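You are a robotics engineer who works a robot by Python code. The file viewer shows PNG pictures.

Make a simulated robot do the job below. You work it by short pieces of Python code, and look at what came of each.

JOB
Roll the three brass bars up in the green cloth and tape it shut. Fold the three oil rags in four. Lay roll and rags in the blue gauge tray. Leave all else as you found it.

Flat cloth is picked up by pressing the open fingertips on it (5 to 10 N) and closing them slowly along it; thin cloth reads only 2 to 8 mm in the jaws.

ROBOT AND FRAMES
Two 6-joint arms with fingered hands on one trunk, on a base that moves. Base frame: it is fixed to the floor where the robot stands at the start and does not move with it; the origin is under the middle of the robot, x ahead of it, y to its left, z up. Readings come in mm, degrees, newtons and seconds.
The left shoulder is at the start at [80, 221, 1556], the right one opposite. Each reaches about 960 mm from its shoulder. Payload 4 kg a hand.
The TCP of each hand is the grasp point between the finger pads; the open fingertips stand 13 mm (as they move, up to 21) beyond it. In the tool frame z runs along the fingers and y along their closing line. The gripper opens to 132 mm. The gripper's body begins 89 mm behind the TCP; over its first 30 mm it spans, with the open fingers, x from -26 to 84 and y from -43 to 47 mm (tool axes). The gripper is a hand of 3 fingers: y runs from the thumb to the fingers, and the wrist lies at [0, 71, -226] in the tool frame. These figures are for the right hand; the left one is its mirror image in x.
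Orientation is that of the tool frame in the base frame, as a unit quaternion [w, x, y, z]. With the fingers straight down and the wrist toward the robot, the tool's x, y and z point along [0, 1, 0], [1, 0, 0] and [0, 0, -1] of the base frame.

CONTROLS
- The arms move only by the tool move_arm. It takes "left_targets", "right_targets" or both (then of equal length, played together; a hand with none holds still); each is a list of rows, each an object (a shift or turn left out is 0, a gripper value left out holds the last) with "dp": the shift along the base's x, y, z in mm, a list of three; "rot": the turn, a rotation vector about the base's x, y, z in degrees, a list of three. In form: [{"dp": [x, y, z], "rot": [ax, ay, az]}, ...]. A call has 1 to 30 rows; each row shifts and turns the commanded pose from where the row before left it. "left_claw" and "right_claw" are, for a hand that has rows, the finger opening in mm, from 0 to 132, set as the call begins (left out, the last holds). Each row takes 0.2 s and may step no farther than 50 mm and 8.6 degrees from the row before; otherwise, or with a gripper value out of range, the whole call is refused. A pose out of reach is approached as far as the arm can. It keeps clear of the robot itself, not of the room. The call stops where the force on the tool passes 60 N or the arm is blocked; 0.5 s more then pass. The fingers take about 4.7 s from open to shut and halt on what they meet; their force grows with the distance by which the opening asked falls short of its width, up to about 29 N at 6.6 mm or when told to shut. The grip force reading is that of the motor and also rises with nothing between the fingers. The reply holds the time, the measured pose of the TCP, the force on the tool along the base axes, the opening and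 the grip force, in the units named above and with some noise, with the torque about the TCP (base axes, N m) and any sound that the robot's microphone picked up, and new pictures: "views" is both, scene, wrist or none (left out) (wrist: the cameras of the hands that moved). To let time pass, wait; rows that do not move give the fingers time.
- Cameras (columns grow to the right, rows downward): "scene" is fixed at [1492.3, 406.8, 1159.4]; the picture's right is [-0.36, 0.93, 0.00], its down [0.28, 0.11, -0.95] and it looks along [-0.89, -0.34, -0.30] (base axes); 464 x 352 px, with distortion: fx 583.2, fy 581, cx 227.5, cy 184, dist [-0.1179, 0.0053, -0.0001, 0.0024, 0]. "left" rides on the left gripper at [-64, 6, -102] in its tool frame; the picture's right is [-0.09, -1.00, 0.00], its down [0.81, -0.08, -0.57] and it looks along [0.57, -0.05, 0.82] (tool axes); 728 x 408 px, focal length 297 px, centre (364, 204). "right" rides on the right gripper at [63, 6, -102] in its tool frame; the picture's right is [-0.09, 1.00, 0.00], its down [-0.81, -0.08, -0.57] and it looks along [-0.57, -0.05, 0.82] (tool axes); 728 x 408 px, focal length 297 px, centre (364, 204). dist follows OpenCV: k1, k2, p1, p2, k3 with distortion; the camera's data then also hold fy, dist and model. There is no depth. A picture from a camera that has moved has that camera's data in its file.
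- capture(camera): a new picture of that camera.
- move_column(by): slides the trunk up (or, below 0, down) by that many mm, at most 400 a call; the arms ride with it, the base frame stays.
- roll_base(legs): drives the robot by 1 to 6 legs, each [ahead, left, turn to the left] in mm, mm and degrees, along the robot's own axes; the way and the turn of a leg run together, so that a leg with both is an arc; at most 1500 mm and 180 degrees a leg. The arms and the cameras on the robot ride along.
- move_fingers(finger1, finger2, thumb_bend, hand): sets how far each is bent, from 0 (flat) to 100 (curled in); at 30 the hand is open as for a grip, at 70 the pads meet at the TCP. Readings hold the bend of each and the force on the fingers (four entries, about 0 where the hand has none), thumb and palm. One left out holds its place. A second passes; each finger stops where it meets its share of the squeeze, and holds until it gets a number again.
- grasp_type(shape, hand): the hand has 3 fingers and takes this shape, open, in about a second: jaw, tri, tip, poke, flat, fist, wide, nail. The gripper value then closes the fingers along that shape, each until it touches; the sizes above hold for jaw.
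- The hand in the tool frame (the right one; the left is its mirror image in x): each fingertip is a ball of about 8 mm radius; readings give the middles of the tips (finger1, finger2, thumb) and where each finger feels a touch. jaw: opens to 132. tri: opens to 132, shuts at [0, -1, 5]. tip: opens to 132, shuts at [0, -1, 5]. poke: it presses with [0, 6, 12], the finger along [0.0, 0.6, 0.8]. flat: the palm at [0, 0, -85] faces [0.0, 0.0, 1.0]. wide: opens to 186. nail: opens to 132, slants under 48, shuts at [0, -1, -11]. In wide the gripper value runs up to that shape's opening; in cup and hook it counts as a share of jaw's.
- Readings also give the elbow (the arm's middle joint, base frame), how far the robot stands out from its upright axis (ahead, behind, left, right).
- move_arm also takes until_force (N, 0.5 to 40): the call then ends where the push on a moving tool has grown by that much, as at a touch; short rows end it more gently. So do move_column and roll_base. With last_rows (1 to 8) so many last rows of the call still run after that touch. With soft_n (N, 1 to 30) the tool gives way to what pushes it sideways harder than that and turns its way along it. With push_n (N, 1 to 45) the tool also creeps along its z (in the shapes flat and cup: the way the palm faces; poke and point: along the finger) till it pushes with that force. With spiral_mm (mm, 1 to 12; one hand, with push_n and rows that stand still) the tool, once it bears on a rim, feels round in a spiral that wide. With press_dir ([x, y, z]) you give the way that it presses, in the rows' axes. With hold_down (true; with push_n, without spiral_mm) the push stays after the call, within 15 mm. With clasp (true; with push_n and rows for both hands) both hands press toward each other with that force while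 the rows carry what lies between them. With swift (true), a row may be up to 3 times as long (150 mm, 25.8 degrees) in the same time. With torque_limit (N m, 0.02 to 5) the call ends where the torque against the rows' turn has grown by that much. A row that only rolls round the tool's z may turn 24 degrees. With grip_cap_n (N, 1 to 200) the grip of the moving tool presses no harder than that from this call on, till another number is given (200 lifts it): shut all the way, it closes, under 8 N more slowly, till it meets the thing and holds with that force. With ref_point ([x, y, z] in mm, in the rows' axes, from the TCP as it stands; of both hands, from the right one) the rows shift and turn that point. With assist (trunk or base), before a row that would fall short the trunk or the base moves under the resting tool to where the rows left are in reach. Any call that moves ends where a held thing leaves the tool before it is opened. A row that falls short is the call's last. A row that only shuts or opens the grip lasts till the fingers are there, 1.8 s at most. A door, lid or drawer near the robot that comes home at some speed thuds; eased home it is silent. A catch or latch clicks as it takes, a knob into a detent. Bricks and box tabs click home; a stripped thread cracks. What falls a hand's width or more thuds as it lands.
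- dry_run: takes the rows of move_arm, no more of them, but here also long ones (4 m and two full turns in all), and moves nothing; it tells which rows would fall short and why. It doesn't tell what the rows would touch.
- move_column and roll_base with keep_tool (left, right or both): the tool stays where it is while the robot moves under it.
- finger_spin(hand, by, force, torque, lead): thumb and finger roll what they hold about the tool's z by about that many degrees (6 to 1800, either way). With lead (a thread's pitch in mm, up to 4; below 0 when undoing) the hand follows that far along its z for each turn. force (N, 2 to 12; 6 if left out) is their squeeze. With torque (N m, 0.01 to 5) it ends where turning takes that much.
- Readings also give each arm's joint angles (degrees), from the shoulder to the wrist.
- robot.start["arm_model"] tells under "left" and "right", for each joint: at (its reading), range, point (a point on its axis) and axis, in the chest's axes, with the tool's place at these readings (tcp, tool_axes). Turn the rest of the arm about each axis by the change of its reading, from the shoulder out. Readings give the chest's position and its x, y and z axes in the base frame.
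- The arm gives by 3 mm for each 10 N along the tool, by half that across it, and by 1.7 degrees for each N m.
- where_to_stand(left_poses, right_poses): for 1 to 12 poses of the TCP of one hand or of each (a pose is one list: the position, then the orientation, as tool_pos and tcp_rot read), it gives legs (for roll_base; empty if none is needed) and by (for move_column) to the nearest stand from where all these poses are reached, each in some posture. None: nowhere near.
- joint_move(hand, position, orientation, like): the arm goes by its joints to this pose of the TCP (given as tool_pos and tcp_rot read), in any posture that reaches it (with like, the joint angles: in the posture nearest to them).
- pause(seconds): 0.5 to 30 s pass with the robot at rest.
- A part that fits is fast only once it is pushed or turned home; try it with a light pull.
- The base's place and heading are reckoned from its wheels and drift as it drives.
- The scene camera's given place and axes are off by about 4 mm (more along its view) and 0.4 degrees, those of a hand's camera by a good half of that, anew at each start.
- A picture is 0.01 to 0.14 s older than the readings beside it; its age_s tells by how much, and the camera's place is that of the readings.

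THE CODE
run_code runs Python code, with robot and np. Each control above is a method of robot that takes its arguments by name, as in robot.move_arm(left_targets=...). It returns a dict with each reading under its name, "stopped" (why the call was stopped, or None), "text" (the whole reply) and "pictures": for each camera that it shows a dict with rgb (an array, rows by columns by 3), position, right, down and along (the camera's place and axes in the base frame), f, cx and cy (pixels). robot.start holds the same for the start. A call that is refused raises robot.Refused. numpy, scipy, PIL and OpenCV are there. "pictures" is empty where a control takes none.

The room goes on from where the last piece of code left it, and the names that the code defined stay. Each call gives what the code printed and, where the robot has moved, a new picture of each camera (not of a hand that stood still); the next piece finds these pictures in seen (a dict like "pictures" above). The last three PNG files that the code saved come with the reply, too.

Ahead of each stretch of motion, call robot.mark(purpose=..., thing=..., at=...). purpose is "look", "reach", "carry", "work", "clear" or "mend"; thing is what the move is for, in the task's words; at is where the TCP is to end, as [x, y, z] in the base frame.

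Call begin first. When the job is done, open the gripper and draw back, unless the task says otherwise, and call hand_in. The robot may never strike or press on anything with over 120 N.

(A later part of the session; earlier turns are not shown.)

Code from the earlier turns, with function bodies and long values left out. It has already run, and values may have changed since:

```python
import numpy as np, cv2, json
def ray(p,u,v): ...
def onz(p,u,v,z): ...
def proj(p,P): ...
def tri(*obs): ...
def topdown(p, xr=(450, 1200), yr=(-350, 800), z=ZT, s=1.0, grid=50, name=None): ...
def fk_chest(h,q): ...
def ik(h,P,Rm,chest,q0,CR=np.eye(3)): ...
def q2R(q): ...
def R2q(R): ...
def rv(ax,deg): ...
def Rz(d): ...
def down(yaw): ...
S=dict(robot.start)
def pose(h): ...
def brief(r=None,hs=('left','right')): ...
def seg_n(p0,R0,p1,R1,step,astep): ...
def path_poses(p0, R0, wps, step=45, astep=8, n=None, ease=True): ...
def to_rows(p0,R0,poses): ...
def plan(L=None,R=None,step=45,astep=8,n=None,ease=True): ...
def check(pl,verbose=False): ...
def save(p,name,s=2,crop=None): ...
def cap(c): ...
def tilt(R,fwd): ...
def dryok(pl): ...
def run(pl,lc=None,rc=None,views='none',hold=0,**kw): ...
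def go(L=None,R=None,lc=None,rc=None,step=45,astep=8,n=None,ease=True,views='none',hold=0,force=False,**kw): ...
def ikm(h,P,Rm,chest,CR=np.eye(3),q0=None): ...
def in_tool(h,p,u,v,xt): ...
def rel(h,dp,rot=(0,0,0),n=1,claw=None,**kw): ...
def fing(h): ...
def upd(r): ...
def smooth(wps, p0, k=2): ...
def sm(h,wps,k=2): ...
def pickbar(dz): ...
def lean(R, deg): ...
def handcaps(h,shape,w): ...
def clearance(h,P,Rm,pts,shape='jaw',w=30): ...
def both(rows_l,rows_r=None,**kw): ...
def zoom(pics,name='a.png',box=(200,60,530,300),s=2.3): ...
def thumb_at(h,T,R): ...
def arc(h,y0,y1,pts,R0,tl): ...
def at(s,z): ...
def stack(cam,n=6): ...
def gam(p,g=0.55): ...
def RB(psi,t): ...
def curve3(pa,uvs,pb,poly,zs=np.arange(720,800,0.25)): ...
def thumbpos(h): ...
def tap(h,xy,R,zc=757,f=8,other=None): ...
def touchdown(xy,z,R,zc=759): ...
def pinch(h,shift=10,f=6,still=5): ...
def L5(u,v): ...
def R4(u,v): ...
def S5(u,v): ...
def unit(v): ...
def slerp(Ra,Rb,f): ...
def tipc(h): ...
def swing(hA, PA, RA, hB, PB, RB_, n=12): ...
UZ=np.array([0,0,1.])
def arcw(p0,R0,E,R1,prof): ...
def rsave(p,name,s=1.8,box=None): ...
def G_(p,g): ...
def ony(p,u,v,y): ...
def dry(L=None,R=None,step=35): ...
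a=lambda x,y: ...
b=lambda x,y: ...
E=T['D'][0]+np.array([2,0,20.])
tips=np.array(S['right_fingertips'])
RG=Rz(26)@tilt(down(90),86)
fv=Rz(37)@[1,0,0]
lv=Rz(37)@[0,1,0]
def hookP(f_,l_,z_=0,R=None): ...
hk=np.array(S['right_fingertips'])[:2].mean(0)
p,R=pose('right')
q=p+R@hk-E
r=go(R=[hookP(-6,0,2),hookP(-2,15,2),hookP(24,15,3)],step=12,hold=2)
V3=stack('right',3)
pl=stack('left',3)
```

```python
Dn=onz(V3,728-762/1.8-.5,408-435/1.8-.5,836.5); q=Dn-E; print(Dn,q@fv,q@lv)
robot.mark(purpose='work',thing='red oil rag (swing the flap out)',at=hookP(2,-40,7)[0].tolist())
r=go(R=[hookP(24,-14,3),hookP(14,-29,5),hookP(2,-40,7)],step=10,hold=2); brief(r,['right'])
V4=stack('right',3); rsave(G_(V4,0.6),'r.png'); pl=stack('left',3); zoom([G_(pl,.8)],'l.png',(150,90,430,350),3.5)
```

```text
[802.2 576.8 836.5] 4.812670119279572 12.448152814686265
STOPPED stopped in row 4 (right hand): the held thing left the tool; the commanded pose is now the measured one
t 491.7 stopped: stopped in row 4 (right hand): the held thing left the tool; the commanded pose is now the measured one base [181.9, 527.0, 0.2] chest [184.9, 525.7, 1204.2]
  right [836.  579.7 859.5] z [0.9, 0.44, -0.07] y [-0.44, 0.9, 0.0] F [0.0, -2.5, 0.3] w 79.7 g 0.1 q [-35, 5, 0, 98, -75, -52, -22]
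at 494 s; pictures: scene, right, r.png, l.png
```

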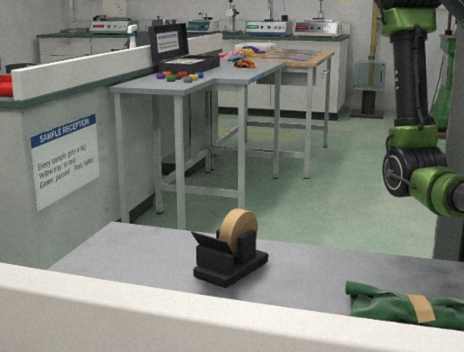

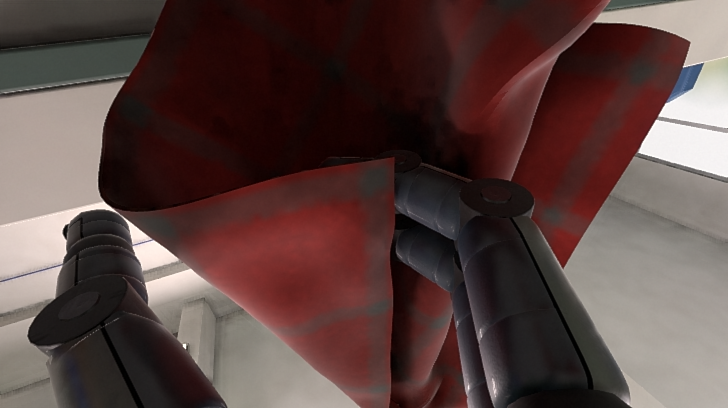

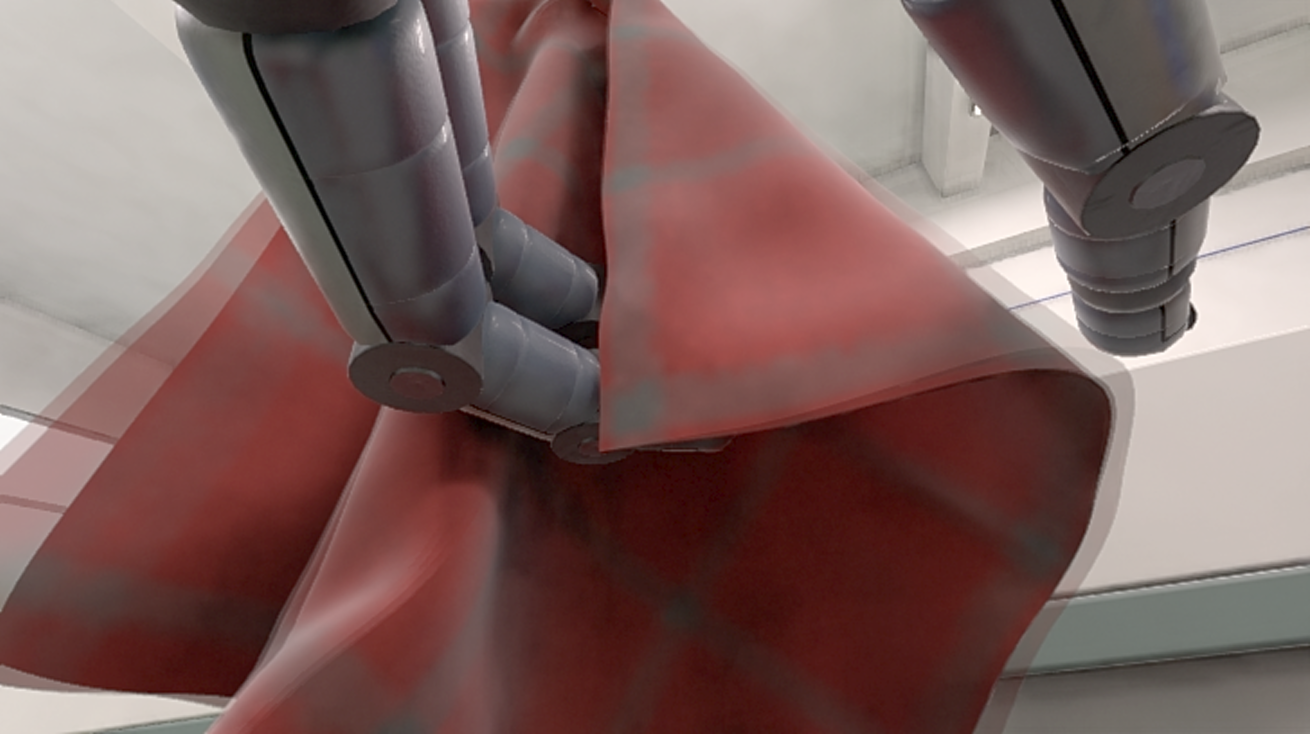

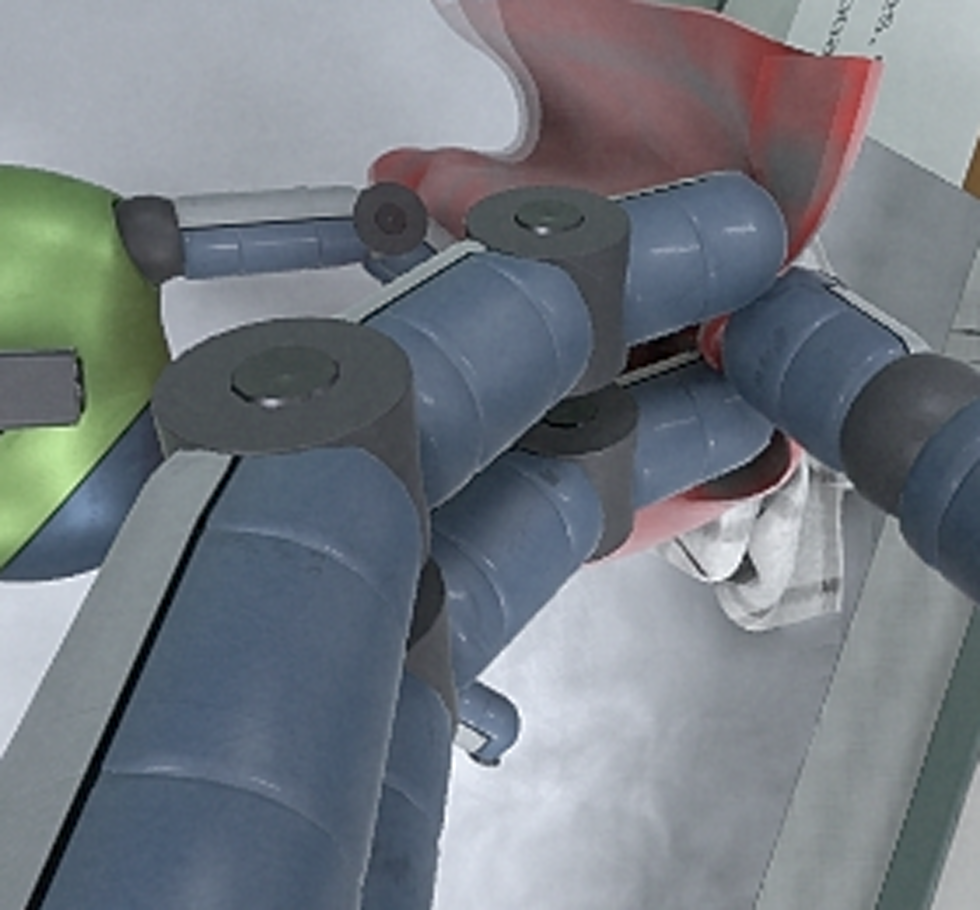

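```python
r=go(R=[hookP(12,-26,5),hookP(-6,-41,8),hookP(-26,-52,13)],step=11,hold=2); brief(r)
V4=stack('right',3); rsave(G_(V4,0.6),'r.png'); pl=stack('left',3); zoom([G_(pl,.8)],'l.png',(150,90,430,350),3.5)
```

```text
>> ['left_mean force: [1.38, 0.81, -0.86]', 'right_mean force: [0.01, -2.73, 1.15]']
t 499.0 stopped: None base [181.9, 527.0, 0.2] chest [184.7, 525.6, 1204.2]
  left [ 814.6  580.  1035.1] z [0.14, 0.61, -0.78] y [-0.86, -0.32, -0.41] F [1.3, 0.8, -0.8] w 0.0 g 29.5 q [-36, 46, 0, 89, -70, -98, -166]
  right [820.7 518.  869.3] z [0.9, 0.43, -0.07] y [-0.44, 0.9, 0.0] F [-0.1, -2.6, 0.9] w 79.7 g 0.1 q [-29, -1, 0, 107, -70, -46, -28]
at 501 s; pictures: scene, right, r.png, l.png
```

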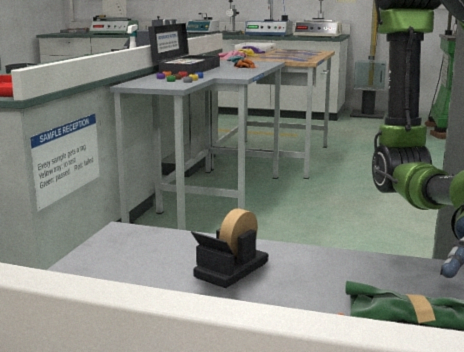

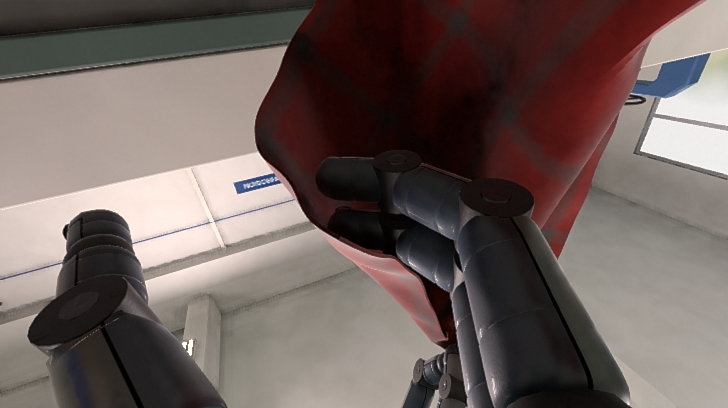

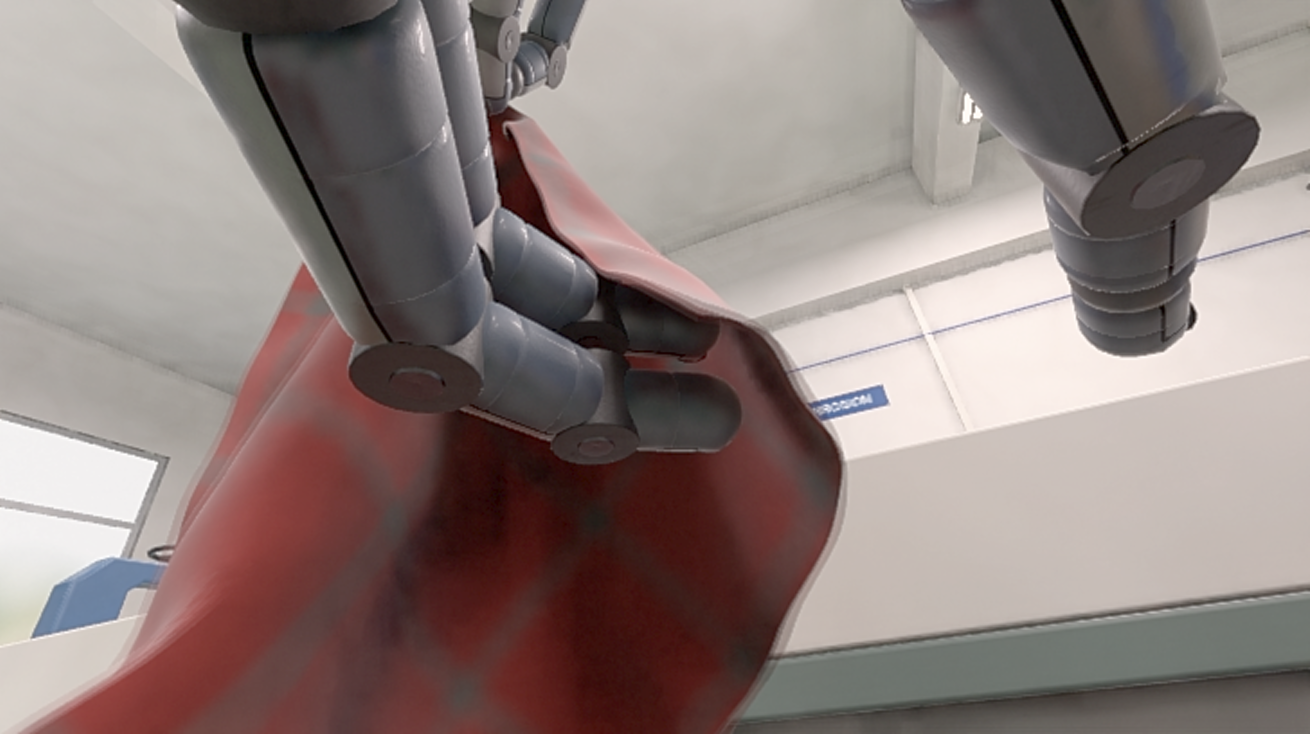

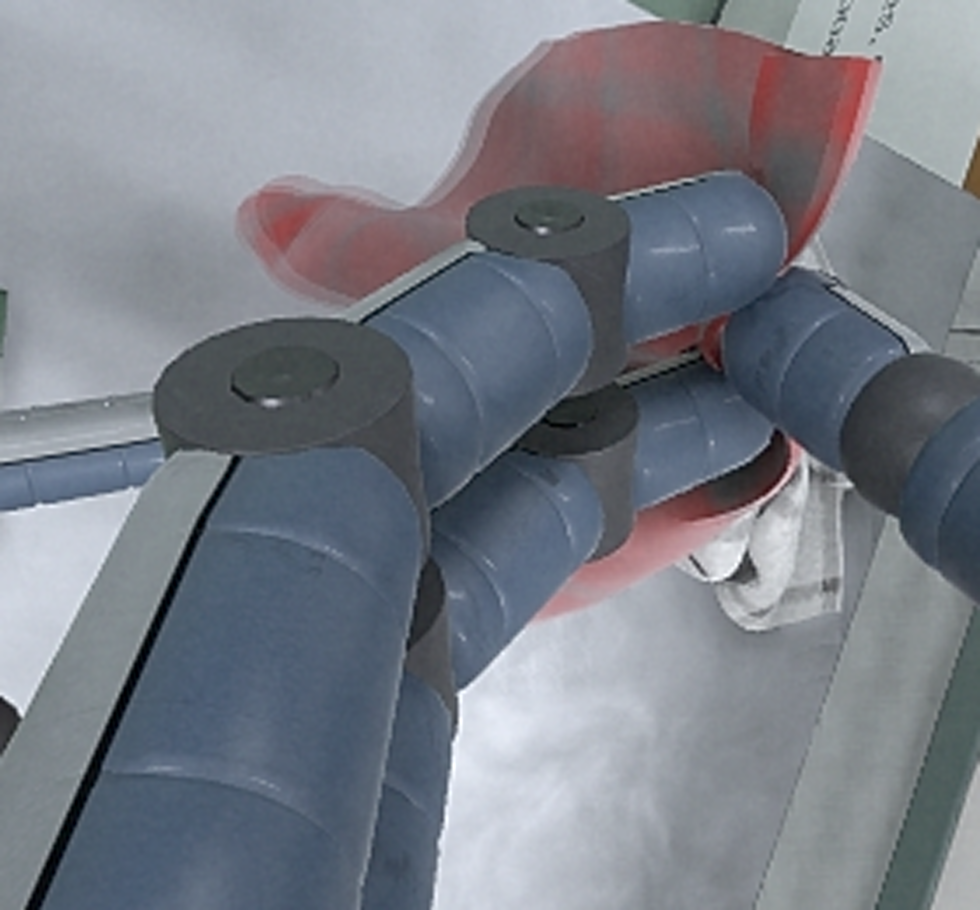

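```python
V4=stack('right',8); rsave(G_(V4,0.55),'r.png',5.5,(240,130,480,370))
o,d=ray(V4,728-600/1.8-.5,408-275/1.8-.5); p,R=pose('right')
for s_ in range(60,141,10):
    P=o+d*s_; print(s_,P.round(),((P-p)@R).round(),round(np.linalg.norm(P-tipc('left'))))
print(S['right_fingertips'])
```

```text
60 [762. 499. 853.] [ 20.   8. -60.] 204
70 [769. 502. 860.] [ 13.   8. -53.] 195
80 [776. 506. 866.] [  6.   9. -46.] 187
90 [782. 509. 873.] [ -1.   9. -39.] 178
100 [789. 513. 879.] [ -8.   9. -31.] 170
110 [796. 516. 886.] [-15.  10. -24.] 161
120 [802. 520. 893.] [-22.  10. -17.] 153
130 [809. 524. 899.] [-29.  10. -10.] 145
140 [815. 527. 906.] [-36.  11.  -3.] 138
[[12.2, -9.0, -8.7], [-12.2, -7.9, -8.8], [-0.4, -102.4, -13.3]]
at 501 s; pictures: r.png
```

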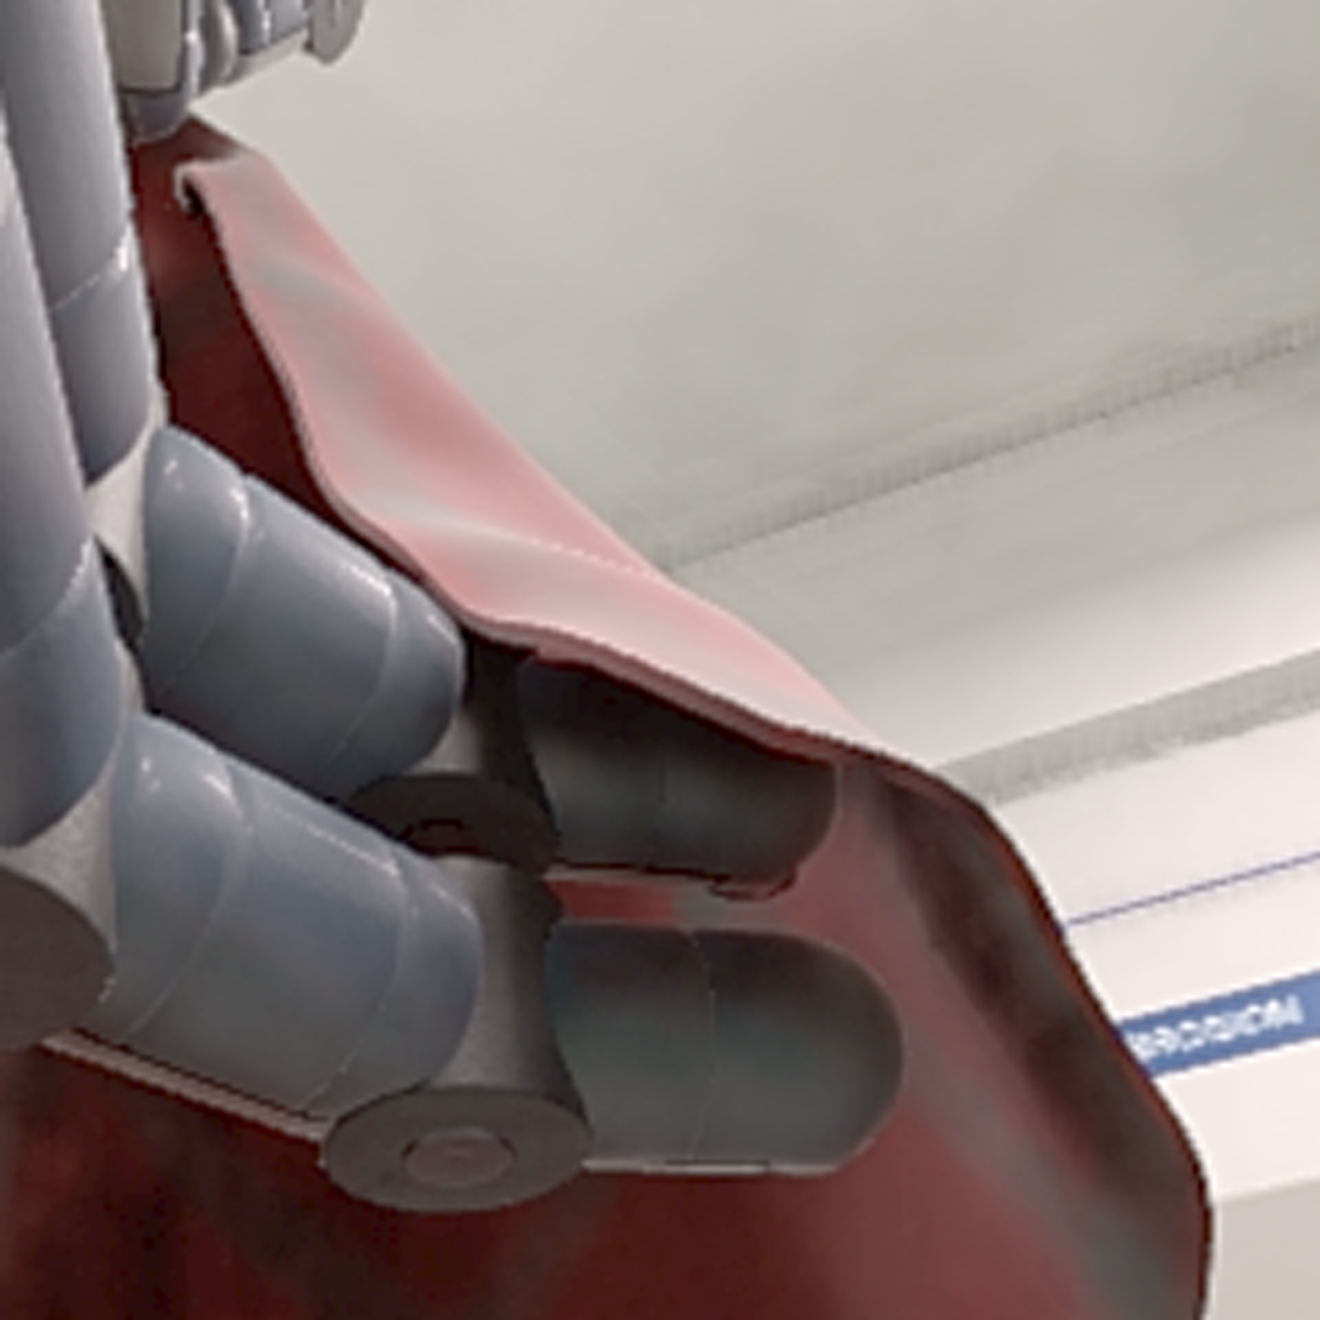

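```python
p,R=pose('right')
P1=p+R@np.array([4,6,-30.])
robot.mark(purpose='work',thing='red oil rag (swing the flap out)',at=P1.tolist())
r=go(R=[(P1,RG)],step=9,hold=2); brief(r,['right'])
V5=stack('right',5); rsave(G_(V5,0.55),'r.png',4.5,(220,100,500,370)); pl=stack('left',3); zoom([G_(pl,.8)],'l.png',(130,90,410,350),3.5)
```

```text
>> ['left_mean force: [1.31, 0.76, -0.82]', 'right_mean force: [0.53, -2.53, 0.75]']
t 502.9 stopped: None base [181.9, 527.0, 0.2] chest [184.6, 525.6, 1204.2]
  right [790.7 510.2 867.4] z [0.9, 0.44, -0.08] y [-0.44, 0.9, -0.0] F [0.4, -2.3, 0.6] w 79.7 g 0.1 q [-30, -6, 0, 112, -70, -48, -28]
at 503 s; pictures: scene, right, r.png, l.png
```

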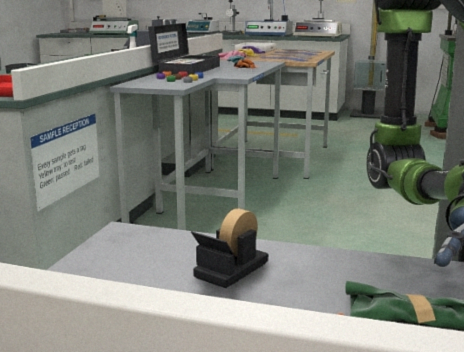

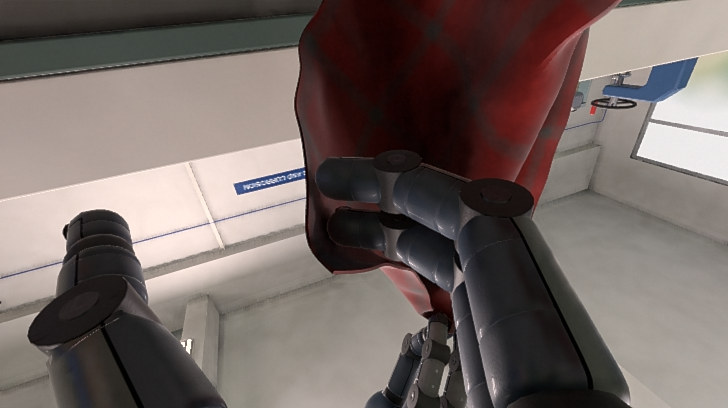

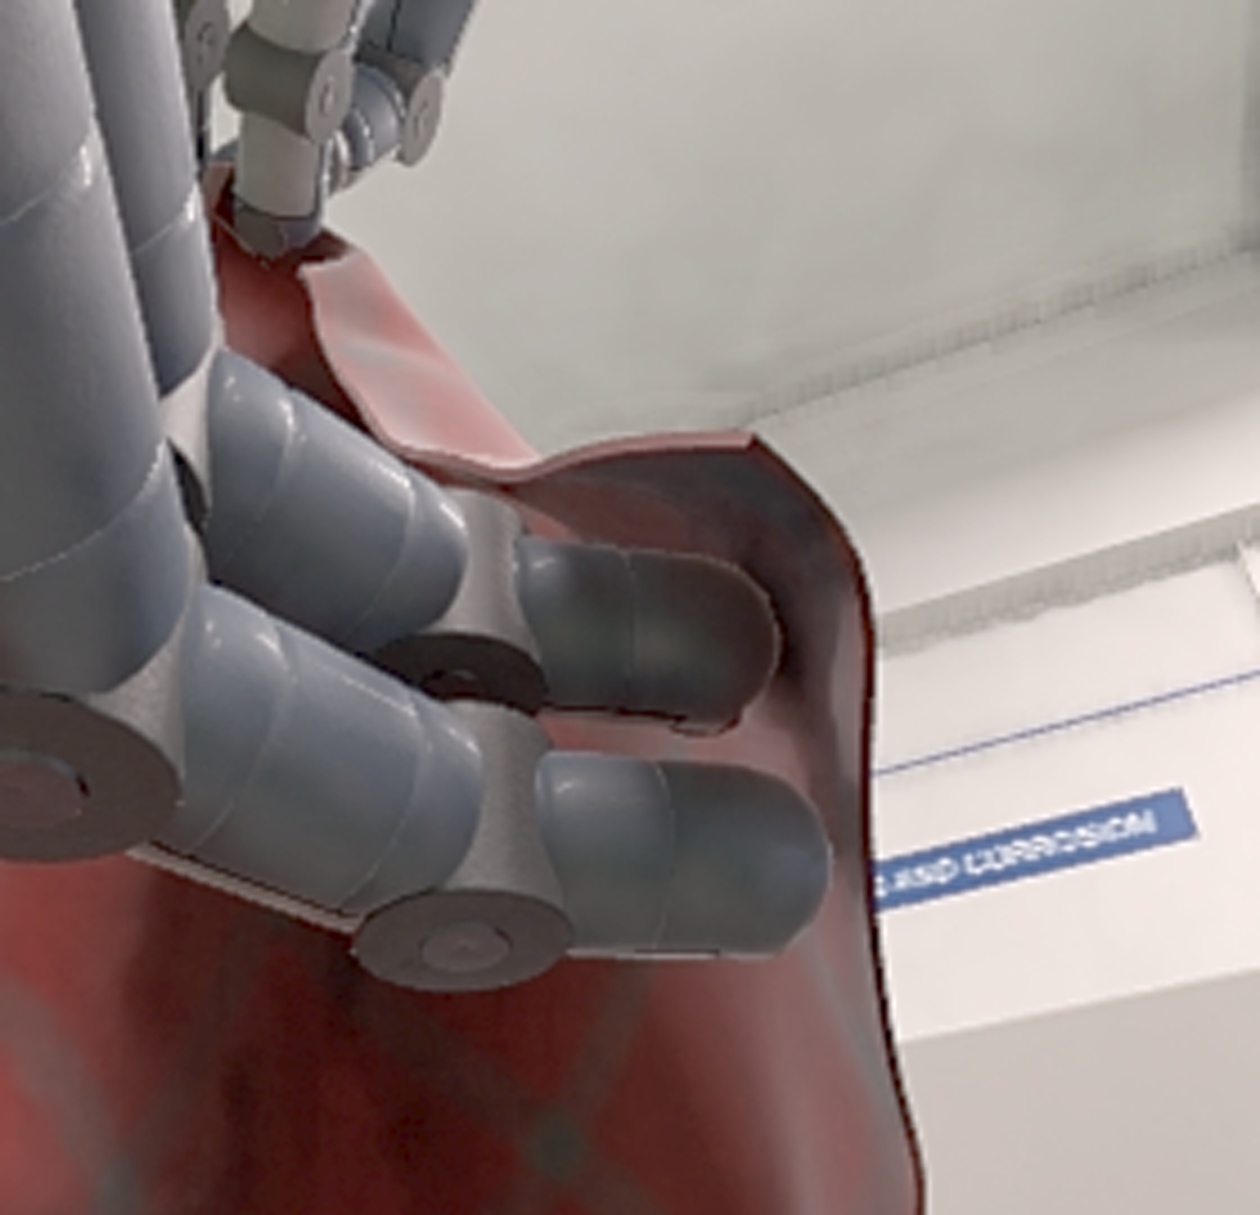

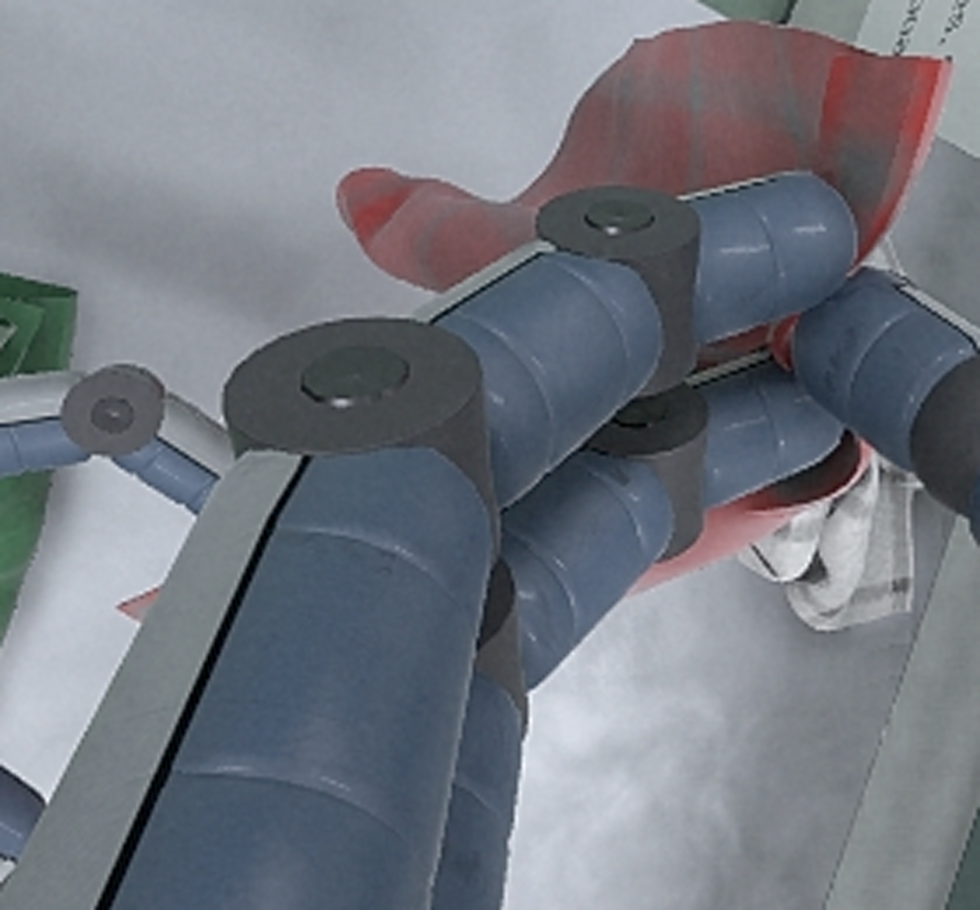

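```python
Dn,e_=tri((pl,163.4,262.8),(V5,332.8,271.7)); p,R=pose('right'); print(Dn,e_,((Dn-p)@R).round(1),np.linalg.norm(Dn-tipc('left')))
# depth of other edge points from known lengths
for nm,(x,y) in {'AD mid':(530,475),'AD at finger':(400,450),'DC1':(865,580),'DC2':(875,900),'dot':(555,1150)}.items():
    o,d=ray(V5,500-x/4.5-.5,370-y/4.5-.5)
    print(nm,[(s_,((o+d*s_-p)@R).round().tolist(),round(np.linalg.norm(o+d*s_-Dn))) for s_ in (100,115,130,145,160,190)])
print(((tipc('left')-p)@R).round())
```

```text
[758.6 484.2 874.8] [0.5, 0.5] [ -4.2  -9.4 -40.7] 193.666799301754
AD mid [(100, [-10.0, 5.0, -34.0], 17), (115, [-21.0, 5.0, -23.0], 28), (130, [-32.0, 5.0, -13.0], 42), (145, [-43.0, 5.0, -3.0], 56), (160, [-54.0, 4.0, 8.0], 71), (190, [-76.0, 4.0, 28.0], 100)]
AD at finger [(100, [-12.0, 14.0, -36.0], 25), (115, [-23.0, 15.0, -26.0], 34), (130, [-34.0, 17.0, -16.0], 47), (145, [-45.0, 18.0, -6.0], 60), (160, [-56.0, 19.0, 4.0], 74), (190, [-78.0, 22.0, 24.0], 103)]
DC1 [(100, [-1.0, -19.0, -29.0], 15), (115, [-11.0, -22.0, -18.0], 27), (130, [-21.0, -26.0, -8.0], 41), (145, [-30.0, -30.0, 3.0], 55), (160, [-40.0, -34.0, 14.0], 70), (190, [-59.0, -41.0, 36.0], 100)]
DC2 [(100, [18.0, -18.0, -16.0], 34), (115, [11.0, -21.0, -3.0], 42), (130, [4.0, -25.0, 10.0], 54), (145, [-3.0, -28.0, 23.0], 66), (160, [-9.0, -32.0, 36.0], 80), (190, [-23.0, -39.0, 62.0], 108)]
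dot [(100, [31.0, 7.0, -7.0], 51), (115, [26.0, 7.0, 7.0], 59), (130, [21.0, 7.0, 21.0], 69), (145, [17.0, 7.0, 35.0], 81), (160, [12.0, 7.0, 50.0], 93), (190, [2.0, 8.0, 78.0], 120)]
[-168.   54.   41.]
at 503 s; pictures: none, as the robot has not moved
```

```python
p,R=pose('right'); hk=np.array(S['right_fingertips'])[:2].mean(0)
R2=R@rv([0,0,1],-47); TM=p+R@np.array([-7,-9,-12.])
up0=p+R@np.array(S['right_fingertips'][1]); up1=TM-R2[:,0]*12
W=[]
for f_ in (0.25,0.5,0.75,1):
    Rf=slerp(R,R2,f_); W.append((up0+(up1-up0)*f_-Rf@np.array(S['right_fingertips'][1]),Rf))
print(R2.round(2),W[-1][0],dry(R=W,step=10))
robot.mark(purpose='reach',thing='red oil rag (neighbouring corner)',at=W[-1][0].tolist())
r=go(R=W,step=10,astep=6,hold=2); brief(r,['right'])
V6=stack('right',5); rsave(G_(V6,0.55),'r.png',4.5,(220,100,500,370)); pl=stack('left',3); zoom([G_(pl,.8)],'l.png',(80,90,360,350),3.5)
```

```text
[[ 0.3 -0.3  0.9]
 [-0.7  0.6  0.4]
 [-0.7 -0.7 -0.1]] [789.5 505.5 868.7] (7, [])
  >> ['left_mean force: [1.3, 0.85, -0.79]', 'right_mean force: [0.37, -2.86, 0.76]']
t 505.2 stopped: None base [181.9, 527.0, 0.2] chest [184.5, 525.5, 1204.2]
  right [789.5 506.2 867.8] z [0.89, 0.44, -0.08] y [-0.36, 0.58, -0.73] F [0.4, -2.5, 0.8] w 79.7 g 0.1 q [-25, -8, 0, 105, -125, -31, -15]
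at 505 s; pictures: scene, right, r.png, l.png
```

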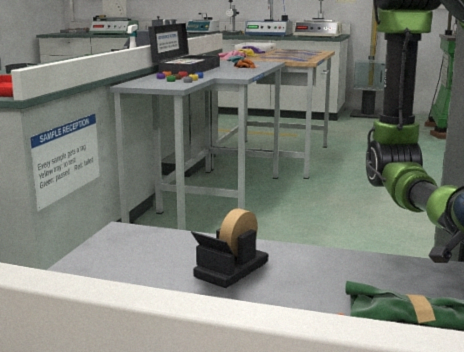

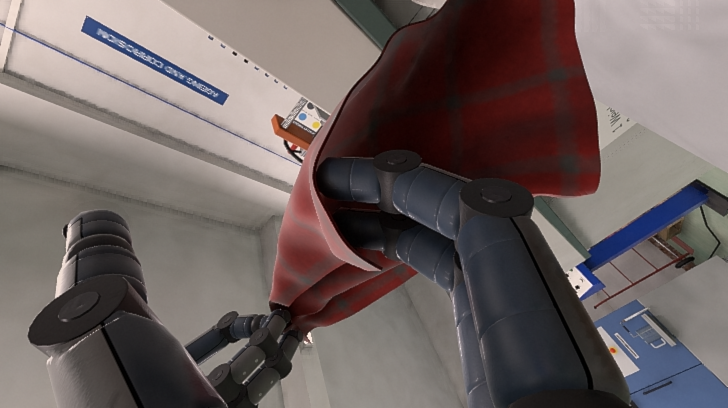

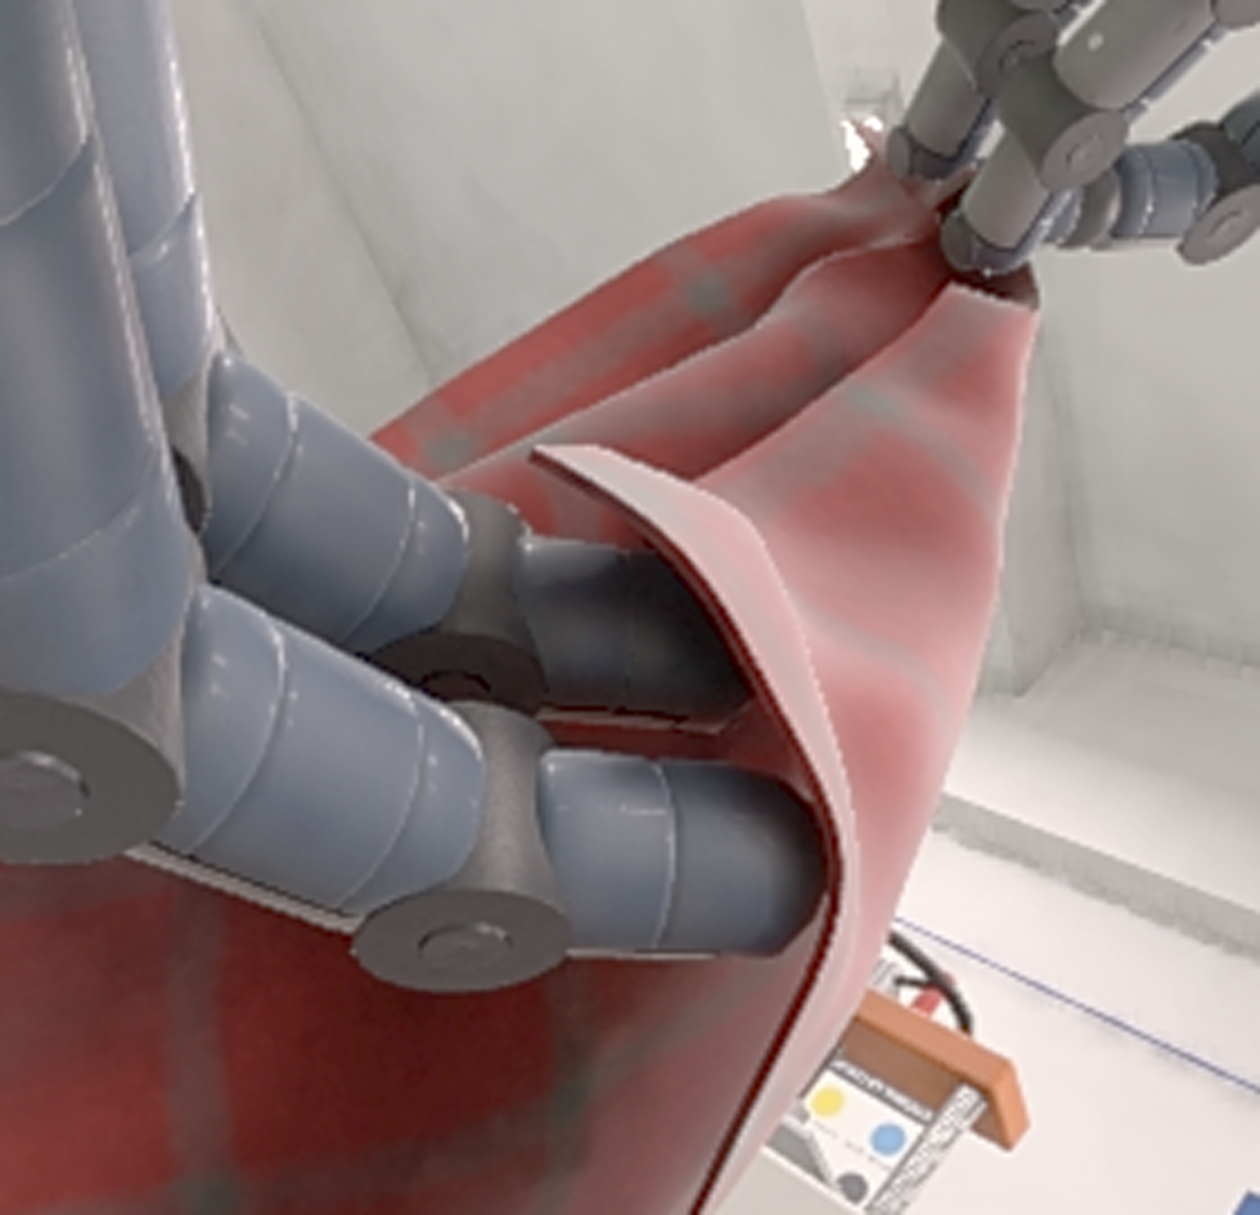

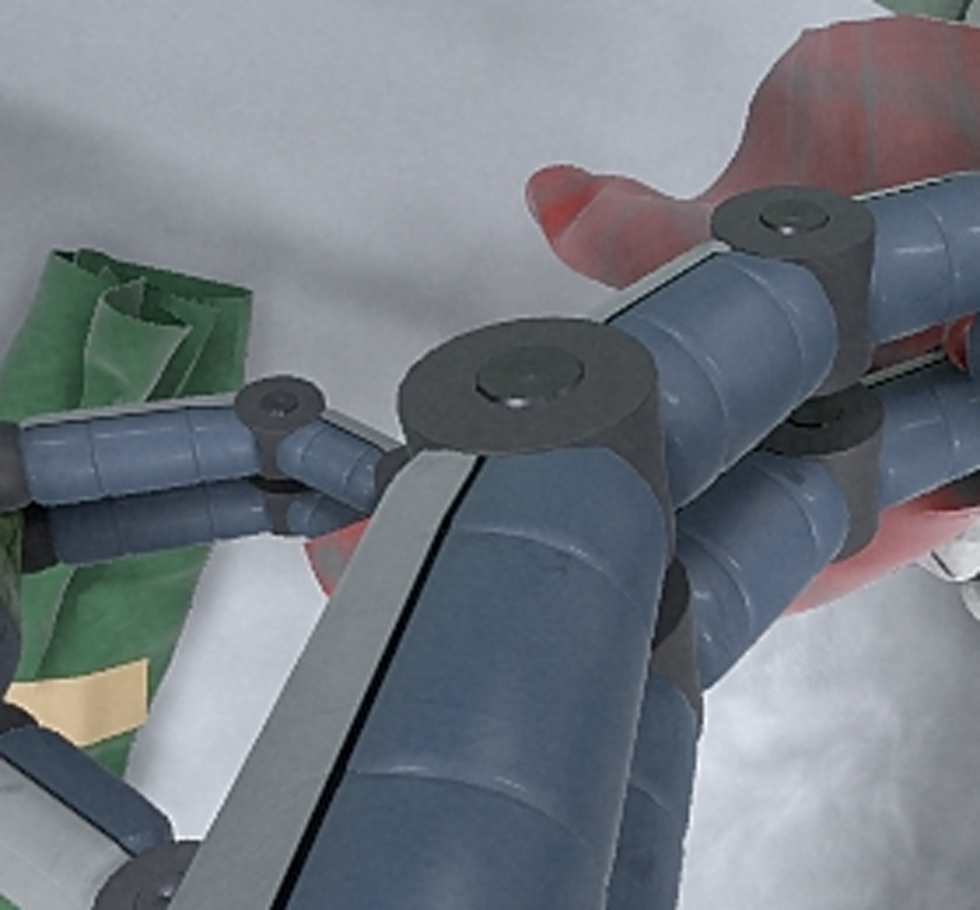

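```python
Dn,e_=tri((pl,166.7,244.7),(V6,381.3,268.4)); p,R=pose('right'); print(Dn,e_,((Dn-p)@R).round(1),np.linalg.norm(Dn-tipc('left')))
r=upd(robot.move_fingers(finger1=73,finger2=73,hand='right')); fing('right')
V7=stack('right',5); rsave(G_(V7,0.55),'r.png',4.5,(220,100,500,370)); pl=stack('left',3); zoom([G_(pl,.8)],'l.png',(80,90,360,350),3.5)
```

```text
[754.5 498.8 874.3] [0.9, 0.9] [ -9.1   3.4 -35. ] 188.3174921121645
   tips [[12.2, 2.4, 2.0], [-11.3, 1.9, 1.7], [-0.4, -102.4, -13.3]] ff [0.1, 0.0, 0.0, 0.0, 0.1, 0.0] touch None T [-0.04, -0.07, 0.34]
at 507 s; pictures: scene, right, r.png, l.png
```

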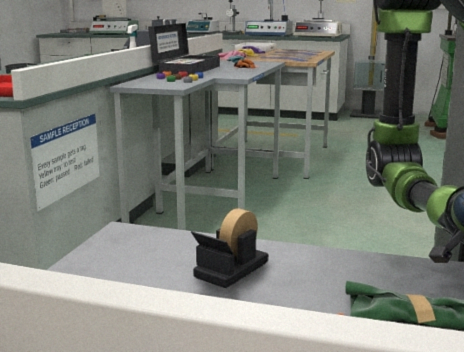

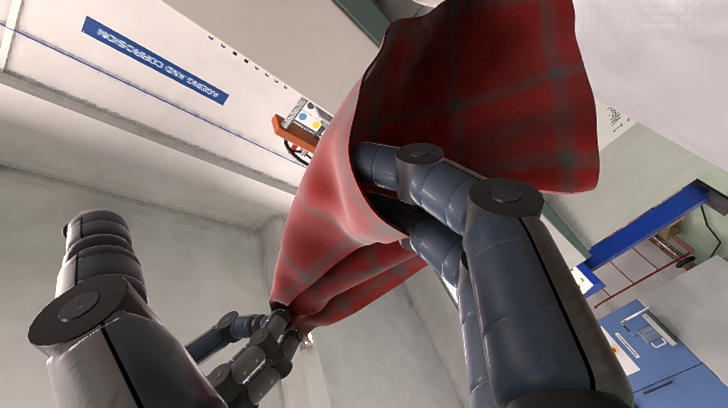

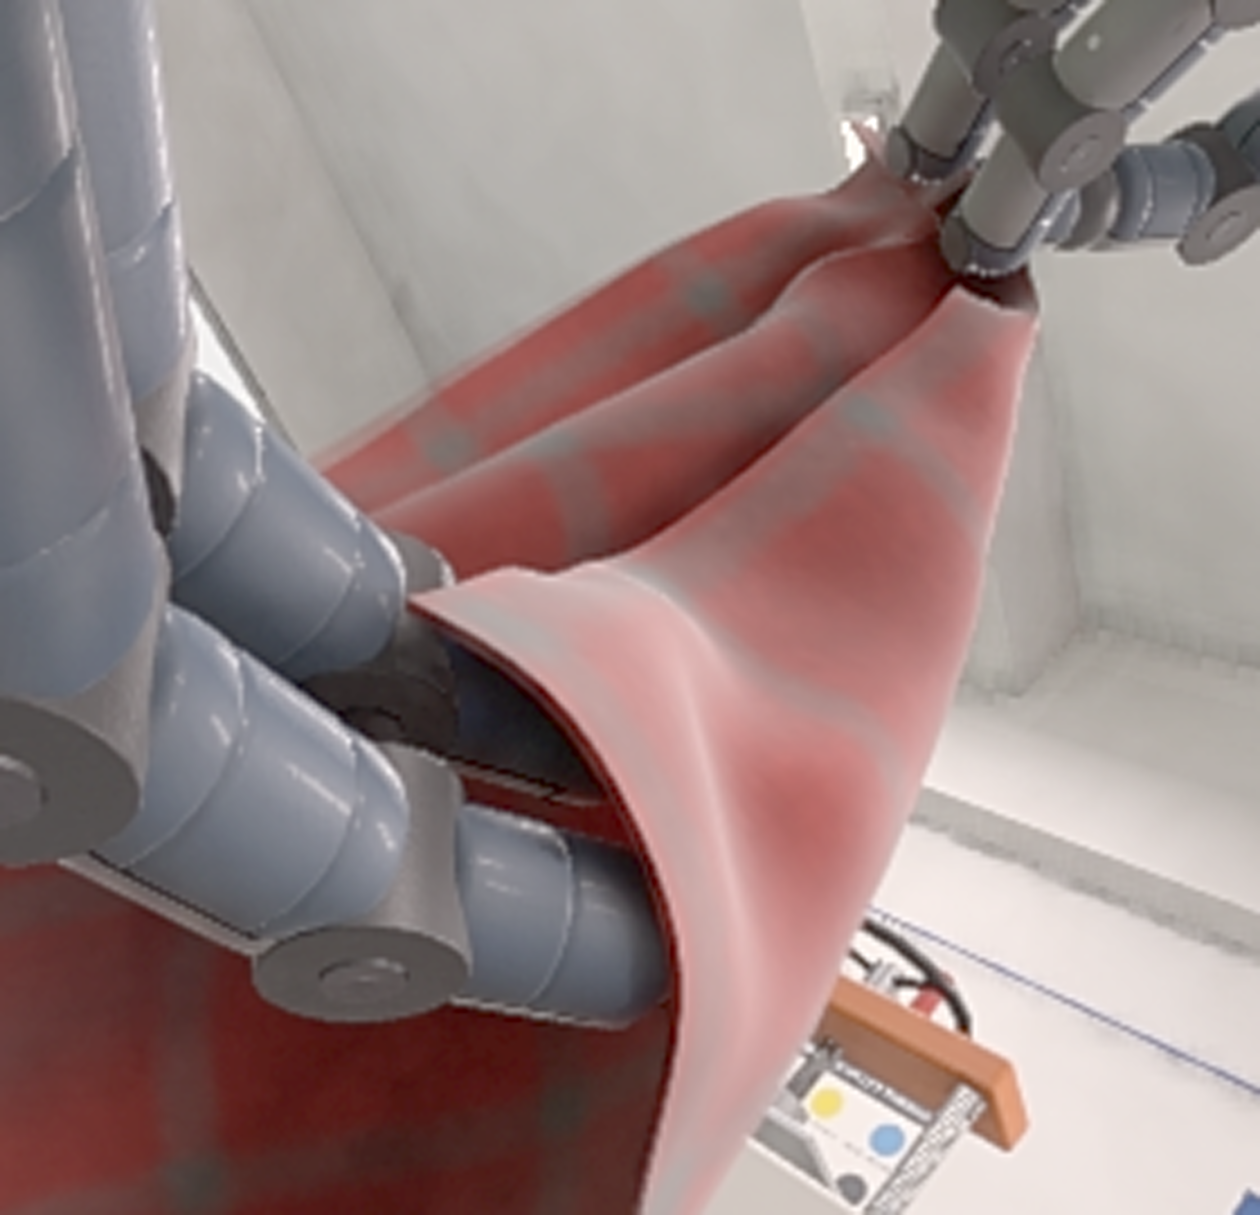

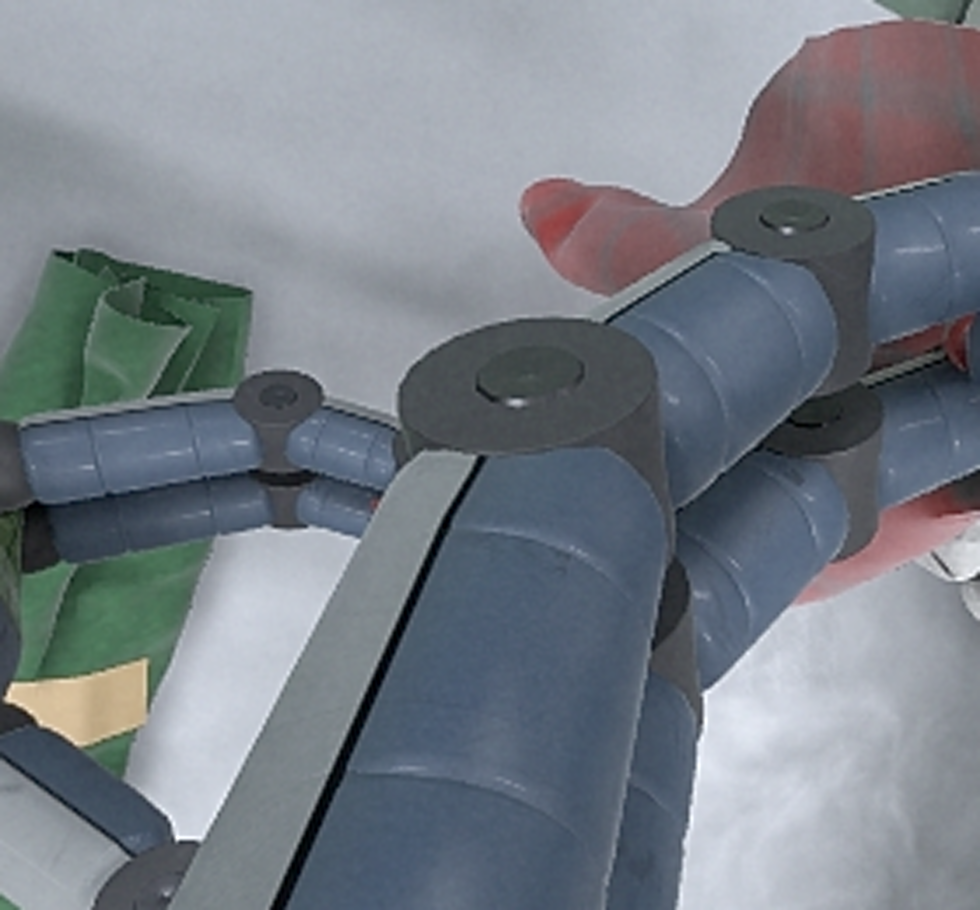

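```python
robot.mark(purpose='work',thing='red oil rag (pinch the second corner)',at=pose('right')[0].tolist())
r=upd(robot.move_fingers(thumb_bend=74,hand='right')); fing('right')
for i in range(5):
    if S['right_fingertips'][2][1]>-14: break
    r=upd(robot.pause(seconds=0.7)); fing('right')
print(S['right_bend'],S['right_grasp_force'],S['right_gripper_width'])
V8=stack('right',4); rsave(G_(V8,0.55),'r.png',4.5,(220,100,500,370))
```

```text
tips [[12.7, 2.8, 2.5], [-11.3, 3.3, 2.1], [-0.3, -8.7, 4.5]] ff [0.0, 0.0, 0.0, 0.0, 0.0, 0.0] touch None T [-0.04, -0.05, 0.35]
[73.0, 73.0, 70.0] 0.0 2.0
at 509 s; pictures: scene, right, r.png
```

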